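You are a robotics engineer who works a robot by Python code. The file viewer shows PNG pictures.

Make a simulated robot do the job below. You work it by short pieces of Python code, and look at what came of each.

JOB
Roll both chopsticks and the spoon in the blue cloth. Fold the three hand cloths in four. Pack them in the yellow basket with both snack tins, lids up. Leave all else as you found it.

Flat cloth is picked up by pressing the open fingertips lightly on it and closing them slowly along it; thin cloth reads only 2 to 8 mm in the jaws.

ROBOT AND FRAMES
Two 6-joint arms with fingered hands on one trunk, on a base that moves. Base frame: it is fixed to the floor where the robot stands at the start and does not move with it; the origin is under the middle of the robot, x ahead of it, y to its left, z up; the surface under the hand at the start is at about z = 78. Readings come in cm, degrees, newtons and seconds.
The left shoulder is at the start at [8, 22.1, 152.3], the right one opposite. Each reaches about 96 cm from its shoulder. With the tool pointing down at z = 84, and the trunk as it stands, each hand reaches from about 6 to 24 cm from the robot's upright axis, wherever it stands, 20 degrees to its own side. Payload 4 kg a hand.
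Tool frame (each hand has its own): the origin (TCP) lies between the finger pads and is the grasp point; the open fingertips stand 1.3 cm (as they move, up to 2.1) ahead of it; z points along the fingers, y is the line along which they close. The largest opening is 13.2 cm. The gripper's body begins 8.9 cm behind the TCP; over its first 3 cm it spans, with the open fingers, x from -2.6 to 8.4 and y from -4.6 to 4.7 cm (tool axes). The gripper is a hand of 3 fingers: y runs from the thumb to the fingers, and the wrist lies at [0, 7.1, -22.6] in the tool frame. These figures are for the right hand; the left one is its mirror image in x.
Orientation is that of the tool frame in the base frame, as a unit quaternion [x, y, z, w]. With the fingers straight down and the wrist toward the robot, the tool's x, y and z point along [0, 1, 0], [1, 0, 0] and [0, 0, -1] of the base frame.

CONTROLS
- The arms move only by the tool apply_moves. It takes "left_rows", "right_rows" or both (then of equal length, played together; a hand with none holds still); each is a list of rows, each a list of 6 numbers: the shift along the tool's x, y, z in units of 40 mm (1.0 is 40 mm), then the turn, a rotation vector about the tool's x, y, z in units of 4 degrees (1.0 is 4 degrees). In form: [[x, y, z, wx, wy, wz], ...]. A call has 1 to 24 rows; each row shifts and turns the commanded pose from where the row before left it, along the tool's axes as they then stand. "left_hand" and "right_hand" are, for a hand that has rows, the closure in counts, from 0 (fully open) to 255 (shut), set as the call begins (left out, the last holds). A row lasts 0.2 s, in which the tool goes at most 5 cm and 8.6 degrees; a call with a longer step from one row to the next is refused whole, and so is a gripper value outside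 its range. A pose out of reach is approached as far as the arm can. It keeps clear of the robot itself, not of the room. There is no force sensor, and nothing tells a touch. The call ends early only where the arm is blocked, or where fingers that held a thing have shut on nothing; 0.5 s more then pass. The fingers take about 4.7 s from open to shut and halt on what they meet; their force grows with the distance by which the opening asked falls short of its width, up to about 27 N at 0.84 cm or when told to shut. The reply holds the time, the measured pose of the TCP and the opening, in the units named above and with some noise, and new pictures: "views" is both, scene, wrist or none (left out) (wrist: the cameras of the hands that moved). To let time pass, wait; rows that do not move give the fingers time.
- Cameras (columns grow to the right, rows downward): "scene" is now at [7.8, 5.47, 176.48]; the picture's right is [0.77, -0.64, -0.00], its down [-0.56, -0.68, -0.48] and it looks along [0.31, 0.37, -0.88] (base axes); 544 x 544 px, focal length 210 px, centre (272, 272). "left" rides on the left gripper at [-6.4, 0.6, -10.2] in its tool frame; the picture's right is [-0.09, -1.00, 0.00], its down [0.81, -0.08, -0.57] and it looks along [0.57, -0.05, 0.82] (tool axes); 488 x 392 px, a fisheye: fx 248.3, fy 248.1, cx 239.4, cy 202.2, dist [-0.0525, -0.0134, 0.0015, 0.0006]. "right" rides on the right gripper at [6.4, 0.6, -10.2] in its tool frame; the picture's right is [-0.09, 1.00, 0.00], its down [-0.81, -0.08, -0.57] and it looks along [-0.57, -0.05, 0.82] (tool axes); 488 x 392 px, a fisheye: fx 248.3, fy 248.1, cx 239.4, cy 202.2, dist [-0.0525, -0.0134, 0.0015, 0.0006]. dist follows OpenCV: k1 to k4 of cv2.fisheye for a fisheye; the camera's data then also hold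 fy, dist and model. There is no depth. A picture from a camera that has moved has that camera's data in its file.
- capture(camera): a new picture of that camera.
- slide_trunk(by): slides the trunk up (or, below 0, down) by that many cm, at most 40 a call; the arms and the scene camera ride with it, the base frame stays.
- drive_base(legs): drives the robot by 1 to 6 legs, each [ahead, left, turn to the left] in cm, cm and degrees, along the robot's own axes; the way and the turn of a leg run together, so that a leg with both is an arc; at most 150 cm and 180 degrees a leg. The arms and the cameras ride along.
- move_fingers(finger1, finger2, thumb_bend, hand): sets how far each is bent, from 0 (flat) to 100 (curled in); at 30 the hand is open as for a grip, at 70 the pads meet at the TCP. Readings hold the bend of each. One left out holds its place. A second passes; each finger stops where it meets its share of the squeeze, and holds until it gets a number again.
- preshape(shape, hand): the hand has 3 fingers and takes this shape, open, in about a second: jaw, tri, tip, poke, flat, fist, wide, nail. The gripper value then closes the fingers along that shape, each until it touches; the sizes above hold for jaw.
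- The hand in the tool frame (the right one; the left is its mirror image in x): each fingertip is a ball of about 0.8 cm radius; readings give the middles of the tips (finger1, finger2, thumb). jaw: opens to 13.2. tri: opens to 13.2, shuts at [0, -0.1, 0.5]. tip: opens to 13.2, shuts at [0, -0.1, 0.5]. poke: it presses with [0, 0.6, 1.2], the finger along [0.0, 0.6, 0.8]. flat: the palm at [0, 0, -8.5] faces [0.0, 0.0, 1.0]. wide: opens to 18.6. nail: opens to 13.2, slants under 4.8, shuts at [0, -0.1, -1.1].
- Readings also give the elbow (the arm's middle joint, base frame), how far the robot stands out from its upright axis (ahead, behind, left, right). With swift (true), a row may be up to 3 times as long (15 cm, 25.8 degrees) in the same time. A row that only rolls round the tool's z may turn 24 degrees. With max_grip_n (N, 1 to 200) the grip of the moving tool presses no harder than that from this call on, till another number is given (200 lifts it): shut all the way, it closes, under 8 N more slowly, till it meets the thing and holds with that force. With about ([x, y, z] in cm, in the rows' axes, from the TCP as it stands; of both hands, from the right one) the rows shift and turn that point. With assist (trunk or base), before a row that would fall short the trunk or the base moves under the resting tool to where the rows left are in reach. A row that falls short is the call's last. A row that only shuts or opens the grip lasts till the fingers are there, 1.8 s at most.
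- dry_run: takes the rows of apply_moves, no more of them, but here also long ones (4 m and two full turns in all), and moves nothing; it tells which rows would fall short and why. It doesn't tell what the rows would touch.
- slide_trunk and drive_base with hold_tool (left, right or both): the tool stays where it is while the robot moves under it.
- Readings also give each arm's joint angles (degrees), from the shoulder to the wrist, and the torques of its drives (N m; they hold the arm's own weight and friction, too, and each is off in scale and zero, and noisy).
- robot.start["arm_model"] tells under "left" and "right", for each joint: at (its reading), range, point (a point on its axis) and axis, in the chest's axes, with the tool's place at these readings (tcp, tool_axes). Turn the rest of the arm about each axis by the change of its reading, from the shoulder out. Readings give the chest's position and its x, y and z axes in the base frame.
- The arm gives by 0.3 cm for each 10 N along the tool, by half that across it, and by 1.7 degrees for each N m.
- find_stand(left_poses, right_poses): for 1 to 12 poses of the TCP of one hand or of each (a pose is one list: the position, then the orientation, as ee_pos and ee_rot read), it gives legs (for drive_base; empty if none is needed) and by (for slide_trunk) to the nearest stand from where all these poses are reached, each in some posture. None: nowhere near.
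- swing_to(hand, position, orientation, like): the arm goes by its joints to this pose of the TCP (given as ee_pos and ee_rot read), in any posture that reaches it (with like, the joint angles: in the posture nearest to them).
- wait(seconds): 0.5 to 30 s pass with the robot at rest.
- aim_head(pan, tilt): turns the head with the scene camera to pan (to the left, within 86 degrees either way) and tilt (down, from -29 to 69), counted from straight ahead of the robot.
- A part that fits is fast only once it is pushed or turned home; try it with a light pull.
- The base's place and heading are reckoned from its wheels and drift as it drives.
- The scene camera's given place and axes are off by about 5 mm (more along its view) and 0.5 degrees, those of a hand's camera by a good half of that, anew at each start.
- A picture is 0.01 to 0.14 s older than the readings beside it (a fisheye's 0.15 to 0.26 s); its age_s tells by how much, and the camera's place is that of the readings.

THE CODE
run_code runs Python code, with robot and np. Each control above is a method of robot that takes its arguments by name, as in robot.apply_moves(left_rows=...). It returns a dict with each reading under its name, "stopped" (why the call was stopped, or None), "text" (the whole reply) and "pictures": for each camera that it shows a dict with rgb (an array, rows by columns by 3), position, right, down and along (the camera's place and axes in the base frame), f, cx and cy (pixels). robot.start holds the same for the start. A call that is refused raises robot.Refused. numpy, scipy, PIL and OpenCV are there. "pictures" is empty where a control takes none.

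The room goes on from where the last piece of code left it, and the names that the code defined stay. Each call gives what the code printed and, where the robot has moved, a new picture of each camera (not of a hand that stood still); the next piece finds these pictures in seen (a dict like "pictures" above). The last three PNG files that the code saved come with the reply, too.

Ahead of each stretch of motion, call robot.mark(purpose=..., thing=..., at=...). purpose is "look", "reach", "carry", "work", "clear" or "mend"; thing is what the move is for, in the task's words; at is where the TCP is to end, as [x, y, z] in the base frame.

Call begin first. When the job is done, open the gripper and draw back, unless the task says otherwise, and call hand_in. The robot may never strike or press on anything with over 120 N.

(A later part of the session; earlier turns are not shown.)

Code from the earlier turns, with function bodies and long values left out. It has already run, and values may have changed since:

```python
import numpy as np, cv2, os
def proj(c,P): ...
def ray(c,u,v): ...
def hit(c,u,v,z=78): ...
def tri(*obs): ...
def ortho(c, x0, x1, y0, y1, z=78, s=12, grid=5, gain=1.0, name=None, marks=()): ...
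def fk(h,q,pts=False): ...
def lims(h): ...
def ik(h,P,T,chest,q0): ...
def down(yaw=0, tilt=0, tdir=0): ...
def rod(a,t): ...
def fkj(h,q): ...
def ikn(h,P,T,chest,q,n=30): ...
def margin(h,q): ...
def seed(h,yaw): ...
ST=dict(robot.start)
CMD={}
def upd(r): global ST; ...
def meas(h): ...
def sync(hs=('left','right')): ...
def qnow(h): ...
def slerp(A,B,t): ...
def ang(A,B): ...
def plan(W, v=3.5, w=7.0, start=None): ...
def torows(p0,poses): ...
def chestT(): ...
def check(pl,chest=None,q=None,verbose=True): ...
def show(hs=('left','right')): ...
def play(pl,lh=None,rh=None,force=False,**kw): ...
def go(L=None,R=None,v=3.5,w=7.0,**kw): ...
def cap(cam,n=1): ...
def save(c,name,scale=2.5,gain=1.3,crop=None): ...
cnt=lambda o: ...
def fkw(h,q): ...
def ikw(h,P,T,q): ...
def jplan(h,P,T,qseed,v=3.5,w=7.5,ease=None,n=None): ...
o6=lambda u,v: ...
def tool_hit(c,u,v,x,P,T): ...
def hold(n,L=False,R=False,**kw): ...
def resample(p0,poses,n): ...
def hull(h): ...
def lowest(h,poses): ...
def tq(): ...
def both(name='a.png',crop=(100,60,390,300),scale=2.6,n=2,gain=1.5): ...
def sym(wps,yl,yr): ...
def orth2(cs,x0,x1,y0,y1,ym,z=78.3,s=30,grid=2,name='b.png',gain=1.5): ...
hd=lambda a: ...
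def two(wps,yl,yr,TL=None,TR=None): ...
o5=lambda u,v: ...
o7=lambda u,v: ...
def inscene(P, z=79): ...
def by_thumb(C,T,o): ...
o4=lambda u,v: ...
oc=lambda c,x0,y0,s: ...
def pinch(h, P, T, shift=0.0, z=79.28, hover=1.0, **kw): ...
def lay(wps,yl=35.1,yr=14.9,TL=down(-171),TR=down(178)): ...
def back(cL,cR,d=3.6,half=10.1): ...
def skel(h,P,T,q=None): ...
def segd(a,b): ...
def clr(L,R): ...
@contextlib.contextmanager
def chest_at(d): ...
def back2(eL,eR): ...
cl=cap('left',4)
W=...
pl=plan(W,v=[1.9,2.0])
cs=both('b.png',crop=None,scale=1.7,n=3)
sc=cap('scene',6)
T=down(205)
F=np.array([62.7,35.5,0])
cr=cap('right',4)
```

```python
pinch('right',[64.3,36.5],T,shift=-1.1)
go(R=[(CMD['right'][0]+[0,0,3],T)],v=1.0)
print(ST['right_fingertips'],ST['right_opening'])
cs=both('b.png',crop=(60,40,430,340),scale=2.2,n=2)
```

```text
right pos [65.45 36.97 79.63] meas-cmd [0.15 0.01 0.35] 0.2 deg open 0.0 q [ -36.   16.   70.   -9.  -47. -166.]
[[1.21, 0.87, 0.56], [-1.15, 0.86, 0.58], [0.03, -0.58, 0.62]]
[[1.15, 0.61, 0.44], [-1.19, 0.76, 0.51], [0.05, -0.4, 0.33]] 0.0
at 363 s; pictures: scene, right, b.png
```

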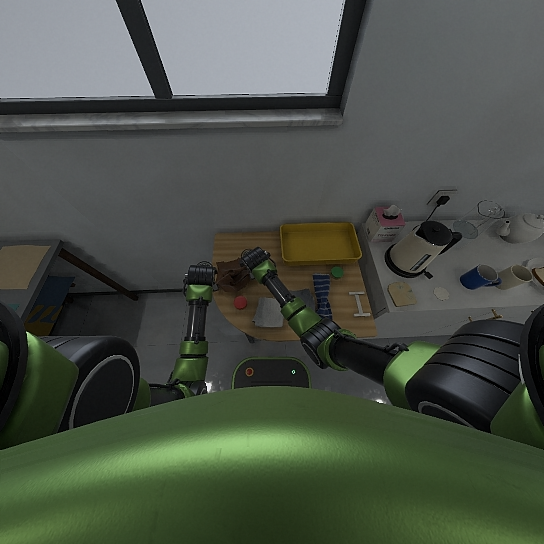

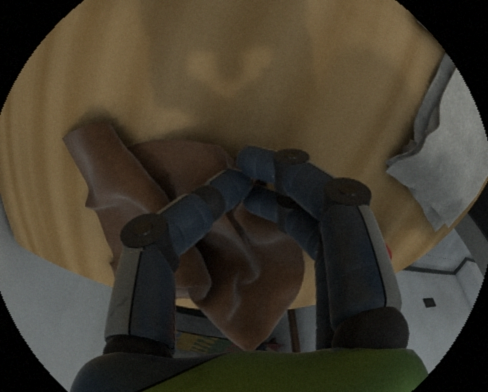

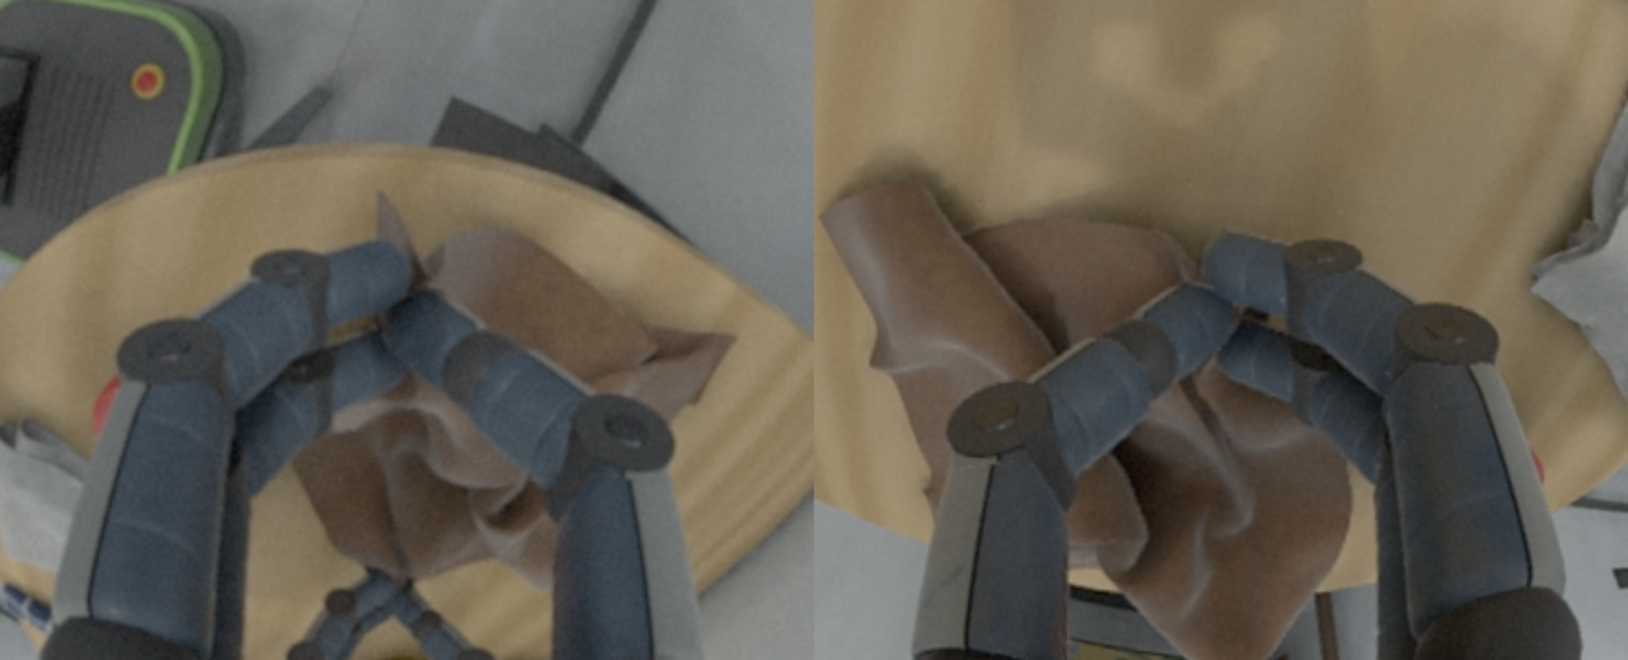

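```python
robot.mark(purpose='work',thing='brown hand cloth: lift by two corners so it hangs open',at=[59,41,106])
TL=down(-166); TR=down(180)
W={'left':[([60,52.3,93],down(-163)),([59,51.2,106],TL)],'right':[([63.5,33,93],down(192)),([59,30.9,106],TR)]}
pl=plan(W,v=[1.9,2.0],w=5); check(pl); play(pl); show(); print(ST['left_fingertips'],ST['right_fingertips'])
cs={h:cap(h,5) for h in ('left','right')}
save(cs['left'],'a.png',scale=3.2,gain=1.6,crop=(130,50,350,370))
save(cs['right'],'b.png',scale=3.2,gain=1.6,crop=(130,30,350,370))
sc=cap('scene',8); save(sc,'c.png',scale=12,gain=1.9,crop=(195,240,285,300))
```

```text
check left 14 rows; margins [106.  56.  14. 151.  17.   3.] err 0.00 max dq 4 end q [  -1.    4.  133.  -10.  -98. -169.]
 check right 14 rows; margins [ 69.  78.  29. 141.  16.   7.] err 0.00 max dq 4 end q [ -38.   15.  118.  -23.  -99. -153.]
left pos [ 58.92  51.18 106.05] meas-cmd [-0.08 -0.02  0.05] 0.2 deg open 0.0 q [  -2.    3.  134.  -10.  -98. -169.]
right pos [ 59.03  30.95 106.04] meas-cmd [0.03 0.05 0.04] 0.2 deg open 0.0 q [ -38.   14.  119.  -23.  -99. -153.]
[[-1.15, 0.58, 0.63], [1.2, 0.38, 0.5], [0.01, -0.58, 0.33]] [[1.15, 0.61, 0.44], [-1.19, 0.76, 0.51], [0.05, -0.4, 0.33]]
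at 368 s; pictures: scene, right, left, a.png, b.png, c.png
```

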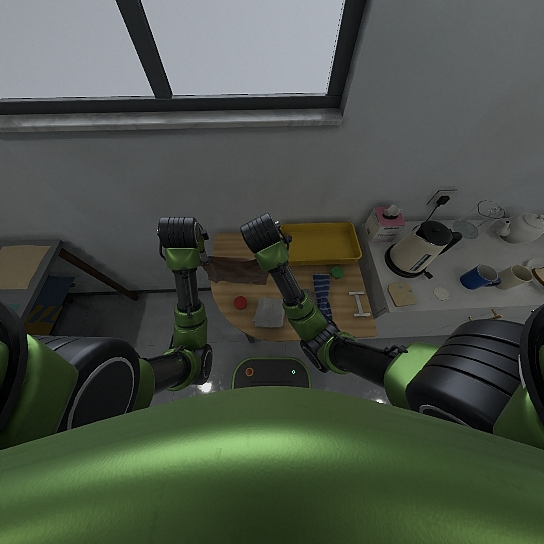

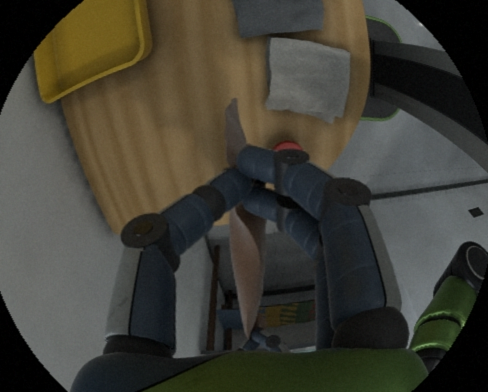

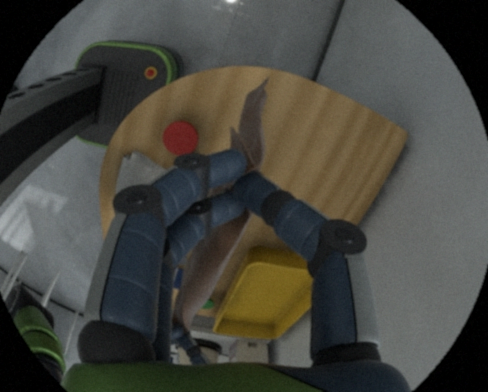

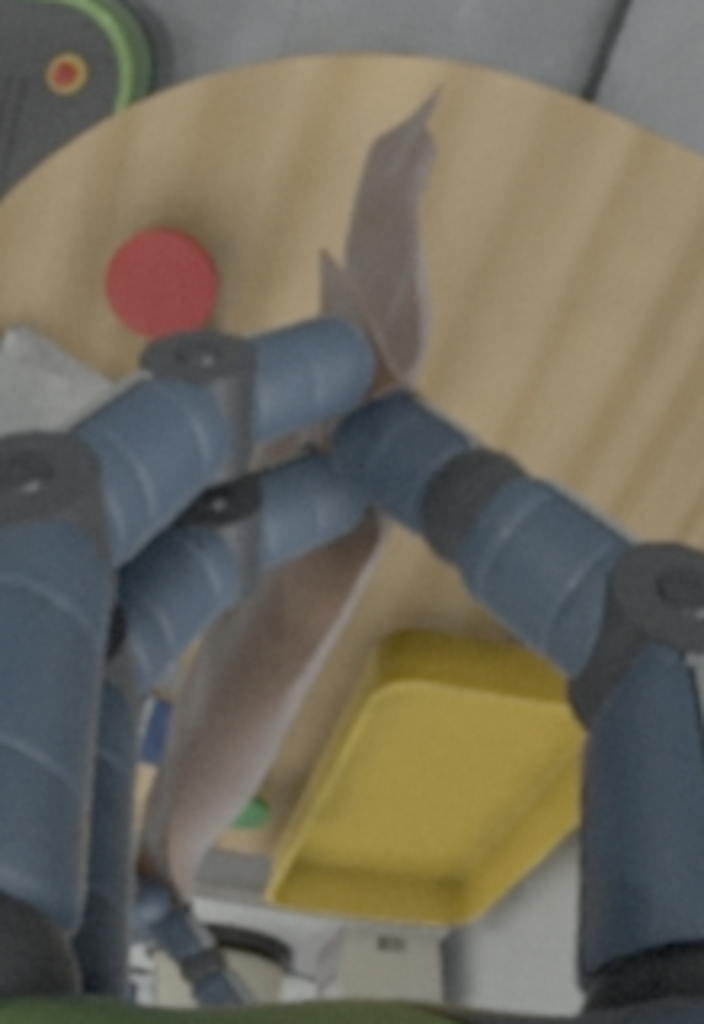

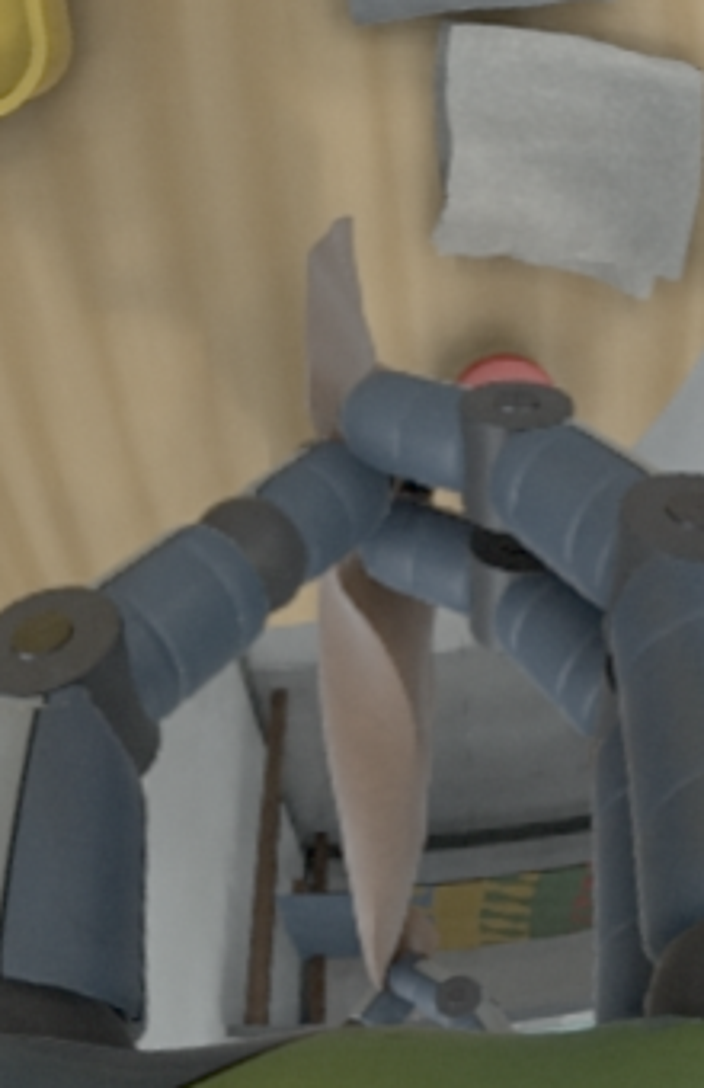

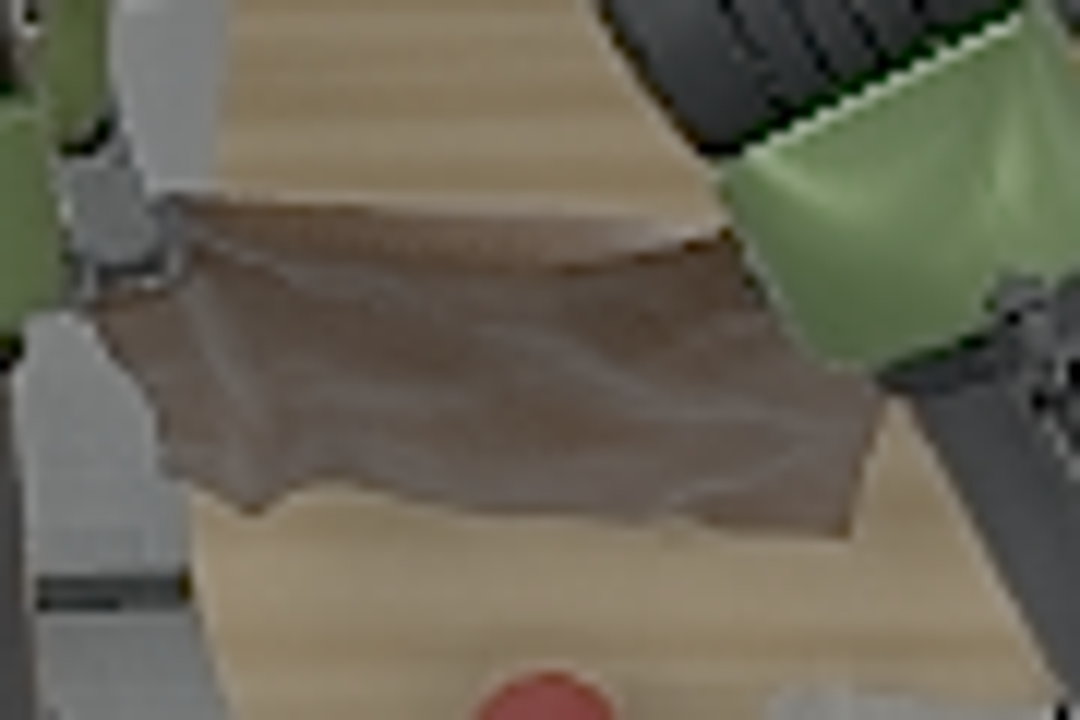

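```python
robot.mark(purpose='work',thing='brown hand cloth: lay the lower half',at=[72,37,90.5])
TL=down(-170); TR=down(179)
pl=plan(lay([(56.8,103.8),(59,101.8),(65,99.3),(72,90.5)],47.2,26.7,TL,TR),v=[1.6,1.1,1.4,1.6]); check(pl)
play(pl); show(); print(ST['left_fingertips'],ST['right_fingertips'])
cs=both('b.png',crop=None,scale=1.7,n=3)
orth2(cs,50,78,18,58,37,z=78.2,s=28,name='a.png',gain=1.7)
sc=cap('scene',3); ortho(sc,45,88,15,60,z=78.3,s=20,gain=1.7,name='c.png')
```

```text
check left 20 rows; margins [ 99.  64.  12. 153.  18.   3.] err 0.00 max dq 3 end q [  -5.   12.   94.  -11.  -67. -164.]
 check right 20 rows; margins [ 70.  73.  23. 141.  17.  17.] err 0.00 max dq 3 end q [ -25.   19.   84.  -18.  -67. -153.]
left pos [71.89 47.2  90.53] meas-cmd [-0.11  0.    0.03] 0.3 deg open 0.0 q [  -5.   11.   95.  -11.  -68. -164.]
right pos [72.17 26.73 90.57] meas-cmd [0.02 0.03 0.07] 0.2 deg open 0.0 q [ -25.   18.   85.  -18.  -67. -153.]
[[-1.15, 0.58, 0.63], [1.2, 0.38, 0.5], [0.01, -0.58, 0.33]] [[1.15, 0.61, 0.44], [-1.19, 0.76, 0.51], [-0.02, -0.28, 0.42]]
at 372 s; pictures: scene, right, left, b.png, a.png, c.png
```

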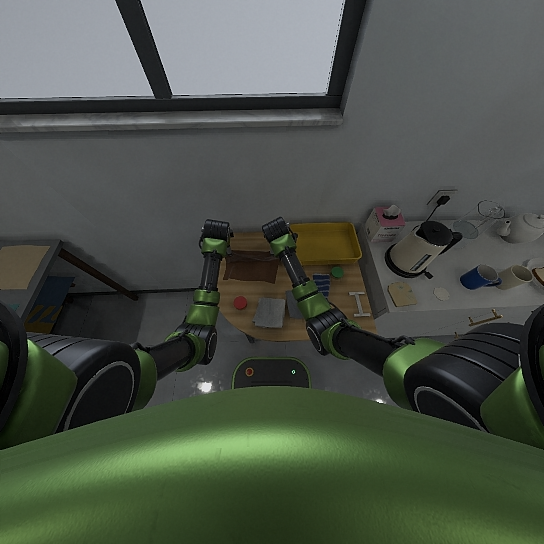

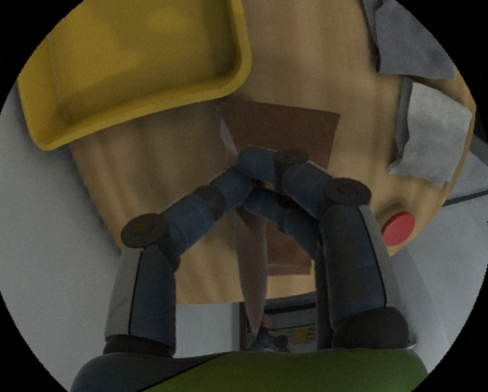

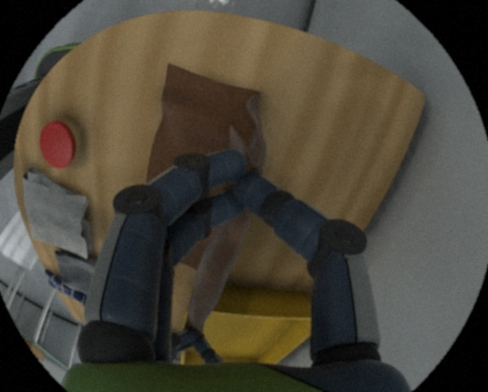

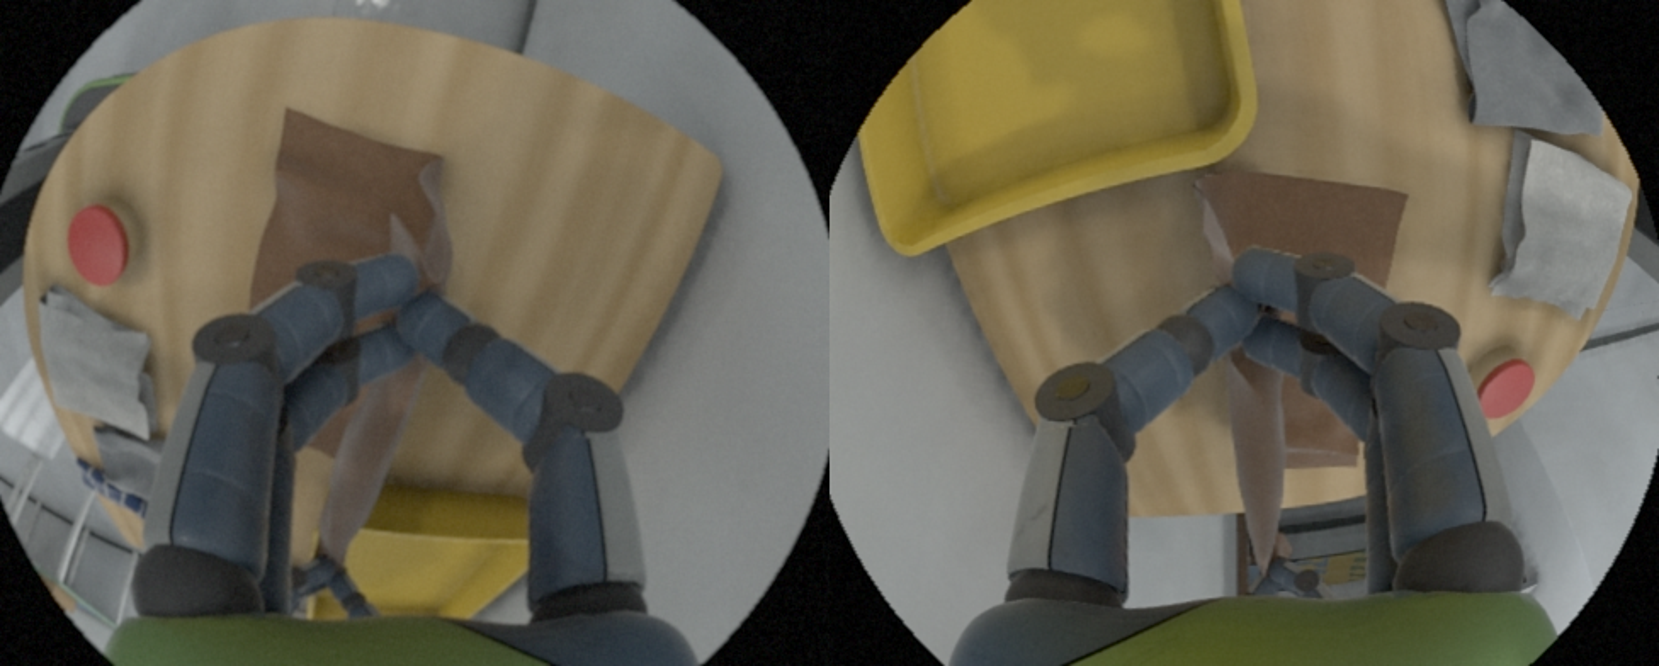

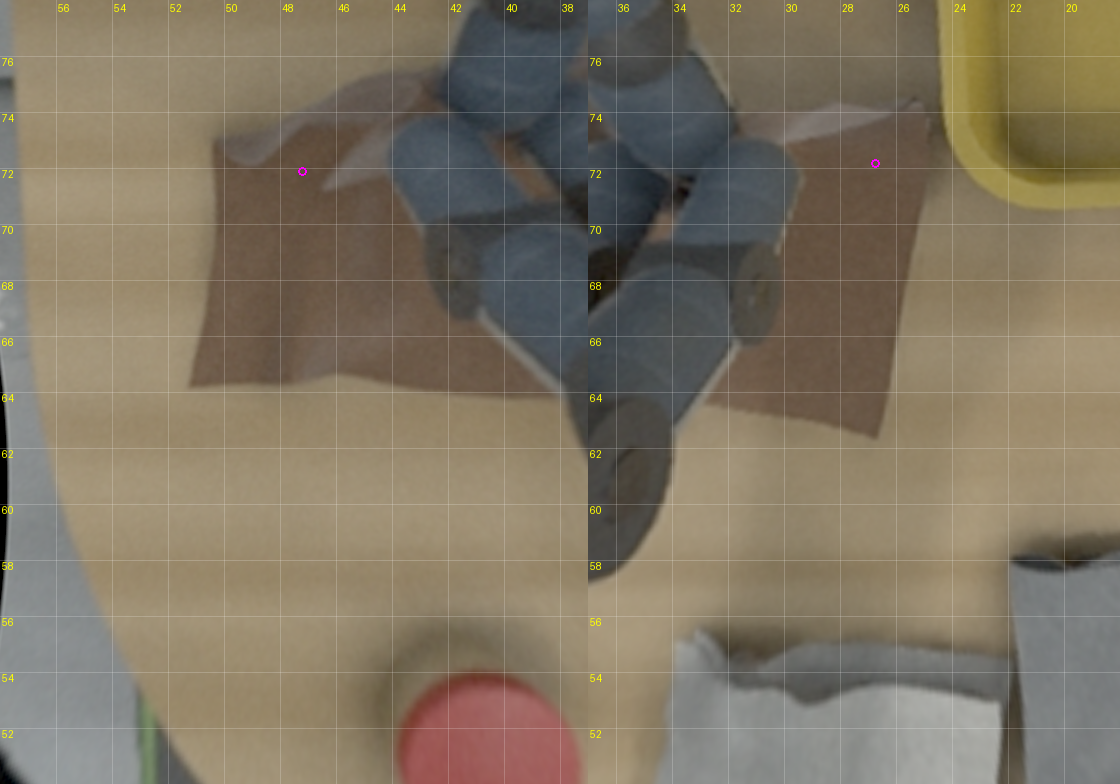

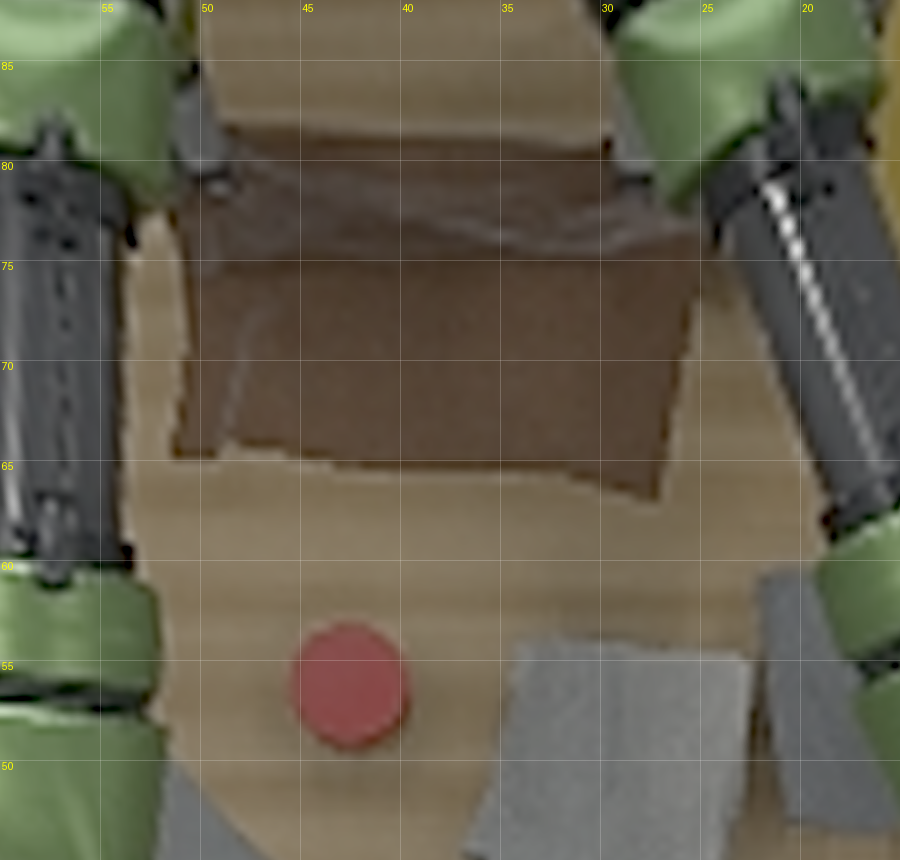

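```python
Lw=[(75.2,47.2,87.6),(71.5,47.7,86.3),(68.7,48.1,84.0),(67.1,48.3,81.7),(67.7,48.45,80.15)]
Rw=[(74.0,26.8,88.8),(69.5,27.3,87.3),(66.3,27.75,84.6),(64.3,27.95,81.9),(64.8,27.85,80.15)]
print([round(float(np.linalg.norm(np.subtract(a,b))),1) for a,b in zip(Lw,Rw)])
robot.mark(purpose='work',thing='brown hand cloth: first fold',at=[66.2,38.2,80.15])
TL=down(-172); TR=down(175)
pl=plan({'left':[(p,TL) for p in Lw],'right':[(p,TR) for p in Rw]},v=[1.5,1.6,1.5,1.1,.6]); check(pl)
play(pl); show(); print(ST['left_fingertips'],ST['right_fingertips'])
cs=both('b.png',crop=(110,70,390,380),scale=2.9,n=3,gain=1.7)
orth2(cs,56,82,20,58,38,z=78.4,s=30,name='a.png',gain=1.7)
```

```text
[20.5, 20.5, 20.5, 20.5, 20.8]
 check left 17 rows; margins [102.  69.  56. 154.  50.   6.] err 0.00 max dq 5 end q [  -4.    4.   86.  -10.  -51. -165.]
 check right 17 rows; margins [ 76.  75.  62. 138.  49.  21.] err 0.01 max dq 4 end q [ -31.   10.   80.  -26.  -58. -137.]
left pos [67.57 48.45 80.14] meas-cmd [-0.13  0.   -0.01] 0.2 deg open 0.0 q [  -4.    4.   87.  -10.  -52. -164.]
right pos [64.86 27.93 80.19] meas-cmd [0.06 0.08 0.04] 0.2 deg open 0.0 q [ -31.    9.   80.  -26.  -58. -137.]
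[[-1.15, 0.58, 0.63], [1.2, 0.38, 0.5], [0.01, -0.58, 0.33]] [[1.15, 0.61, 0.44], [-1.19, 0.76, 0.51], [-0.02, -0.28, 0.42]]
at 376 s; pictures: scene, right, left, b.png, a.png
```

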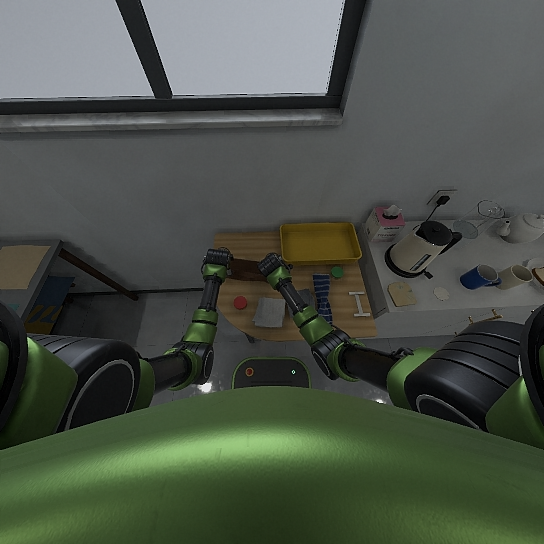

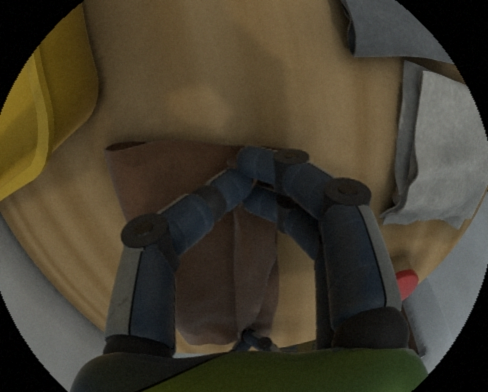

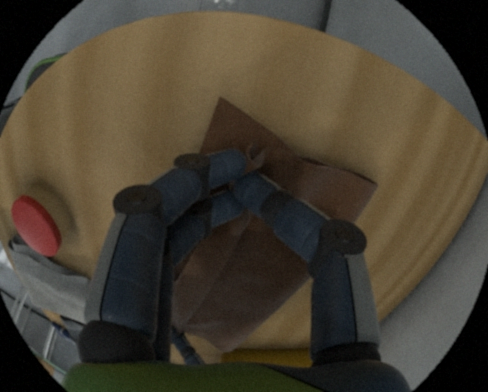

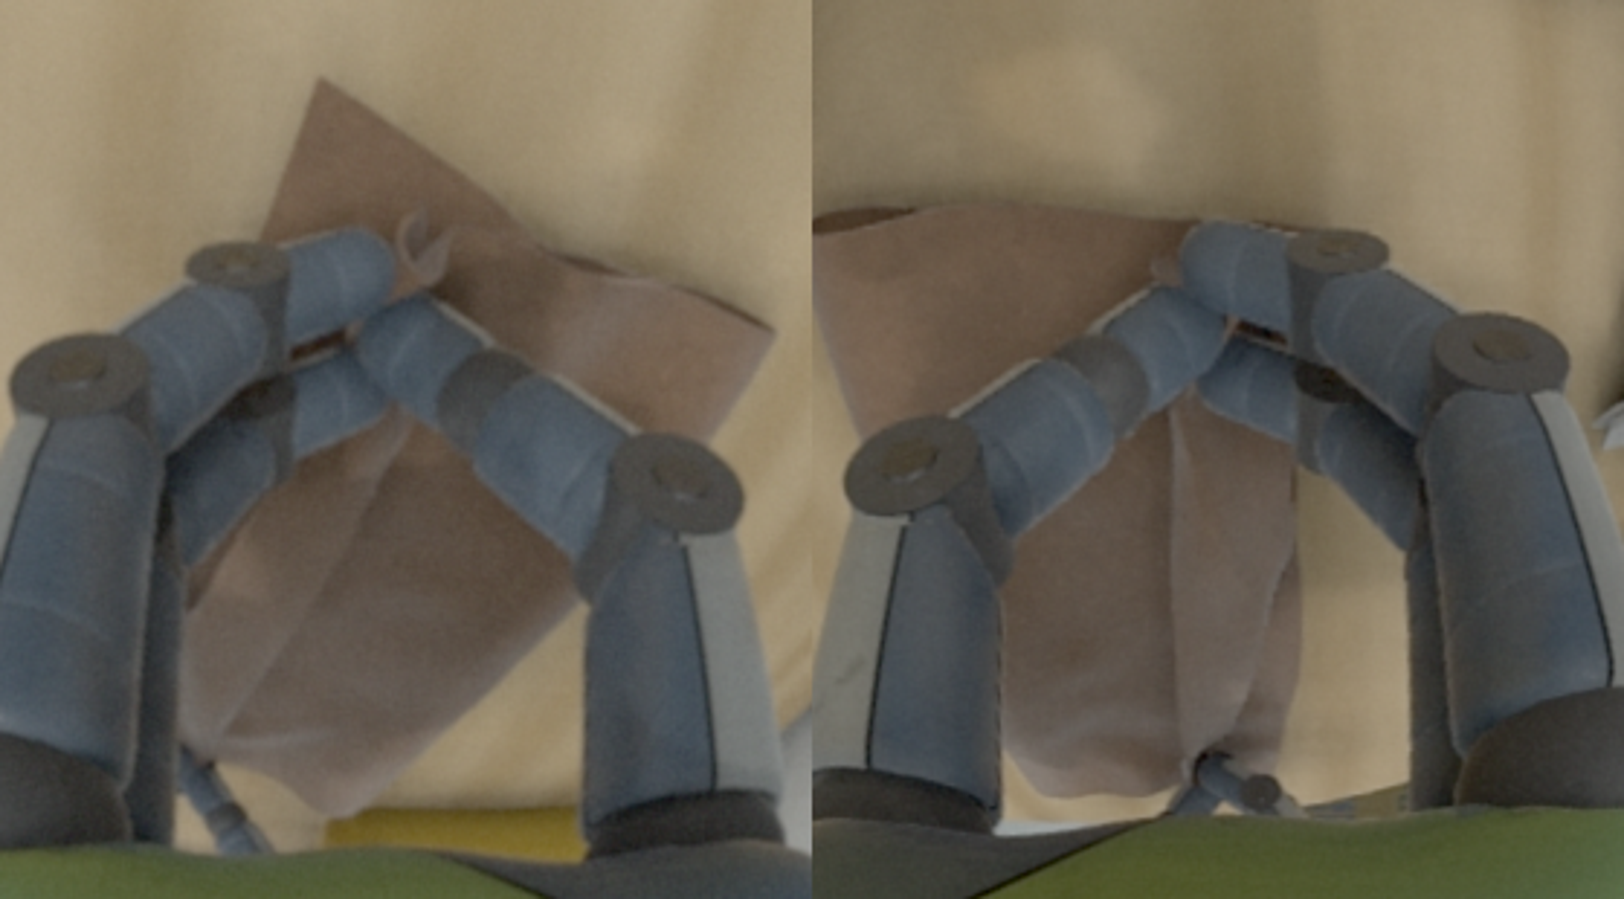

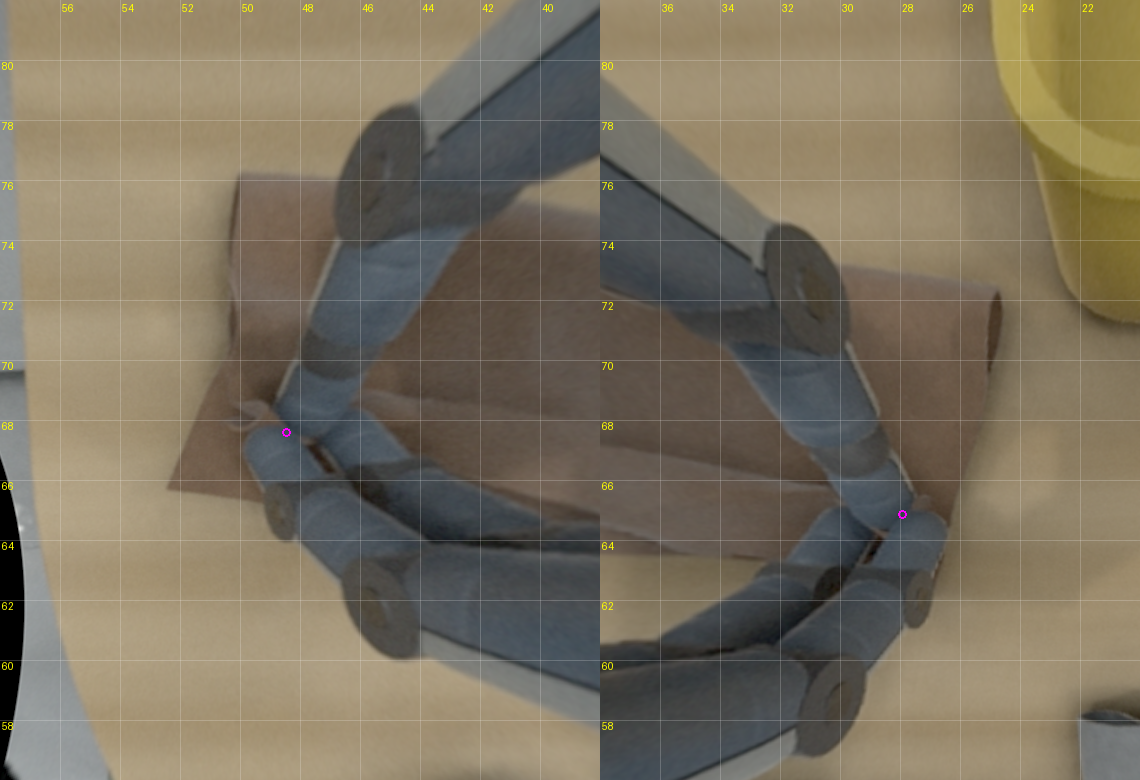

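```python
robot.mark(purpose='clear',thing='brown hand cloth',at=[65,38,85])
pl={}
for h in ('left','right'):
    P,T=CMD[h]; pl[h]=[(P+T[:,1]*1.4*(j+1)/6+[0,0,-.08+.06*j],T) for j in range(6)]
play(pl,lh=cnt(3.0),rh=cnt(3.0))
go(L=[(CMD['left'][0]+[0,0,5],None)],R=[(CMD['right'][0]+[0,0,5],None)],v=1.3)
show()
cs=both('b.png',crop=(110,70,390,360),scale=2.9,n=3,gain=1.7)
orth2(cs,56,82,20,58,38,z=78.5,s=30,name='a.png',gain=1.8)
sc=cap('scene',5); ortho(sc,55,95,-18,58,z=78.3,s=14,gain=1.5,name='c.png')
```

```text
left pos [66.19 48.28 85.4 ] meas-cmd [-0.12  0.02  0.03] 0.3 deg open 3.05 q [  -4.    1.   98.   -9.  -61. -166.]
right pos [63.42 27.98 85.45] meas-cmd [0.01 0.01 0.08] 0.1 deg open 3.12 q [ -32.    7.   92.  -25.  -67. -140.]
at 380 s; pictures: scene, right, left, b.png, a.png, c.png
```

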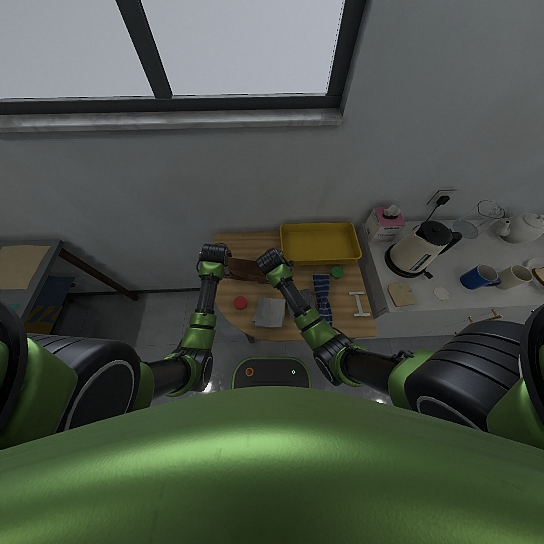

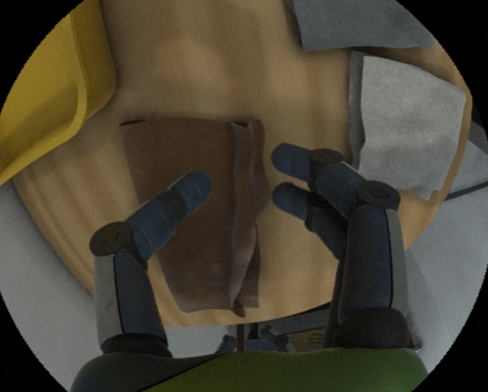

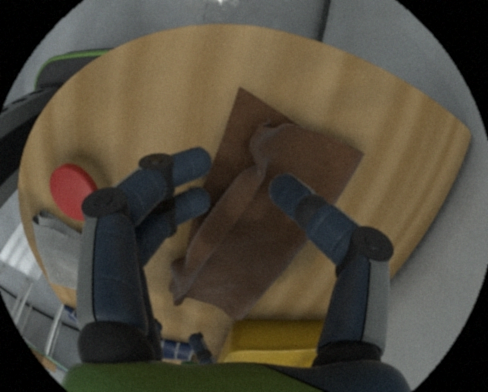

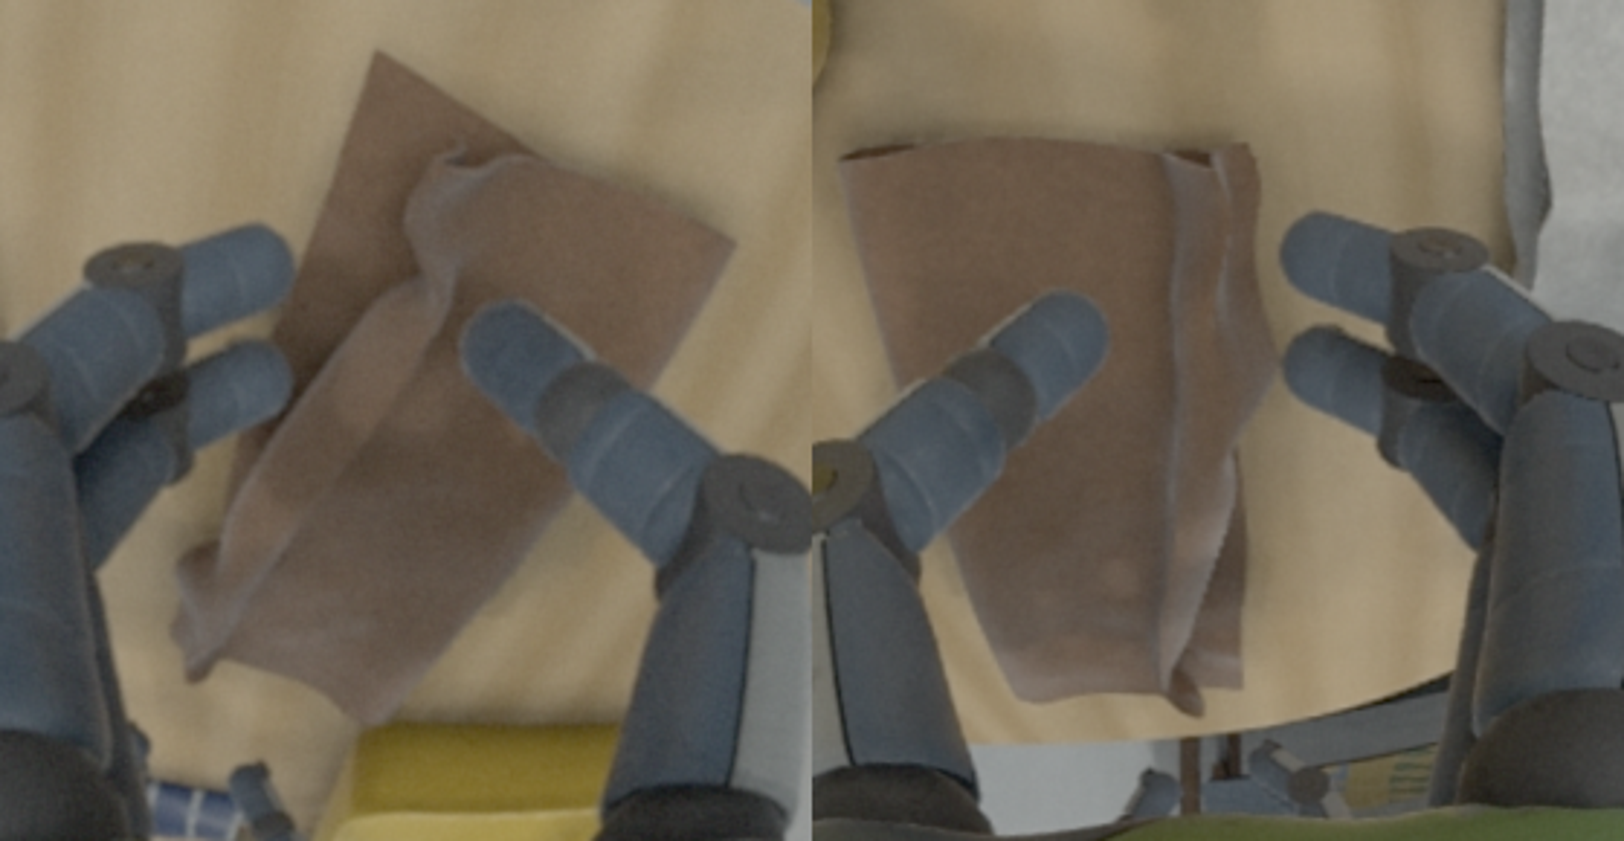

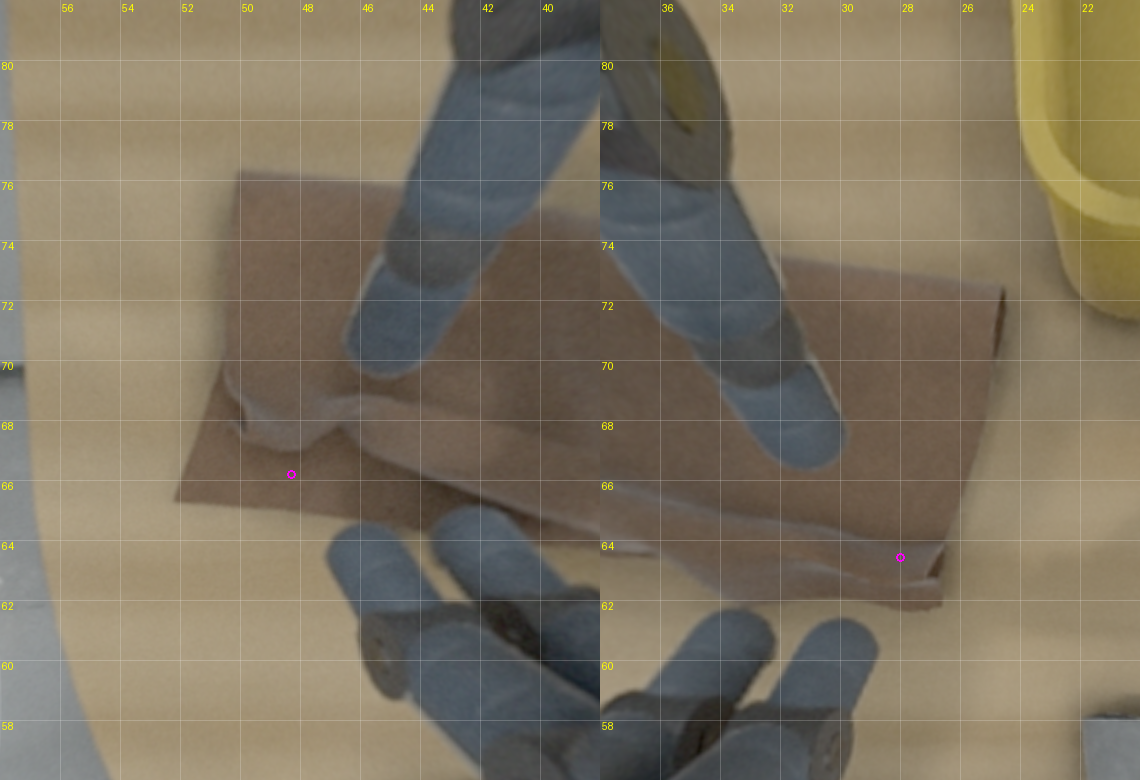

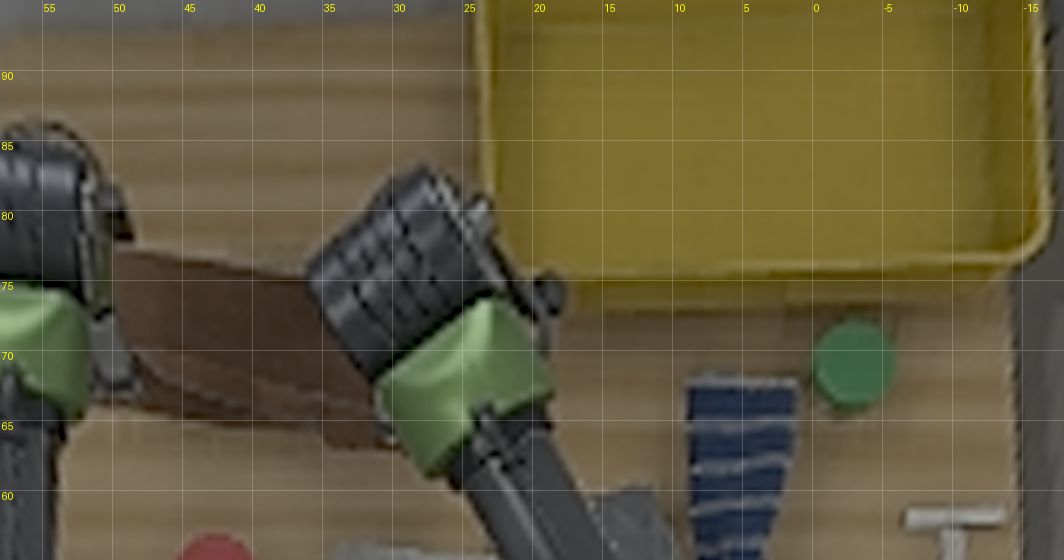

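```python
cs={h:cap(h,10) for h in ('left','right')}
save(cs['left'],'a.png',scale=9,gain=2.0,crop=(200,80,320,210))
save(cs['right'],'b.png',scale=9,gain=2.0,crop=(170,210,280,330))
```

```text
at 380 s; pictures: a.png, b.png
```

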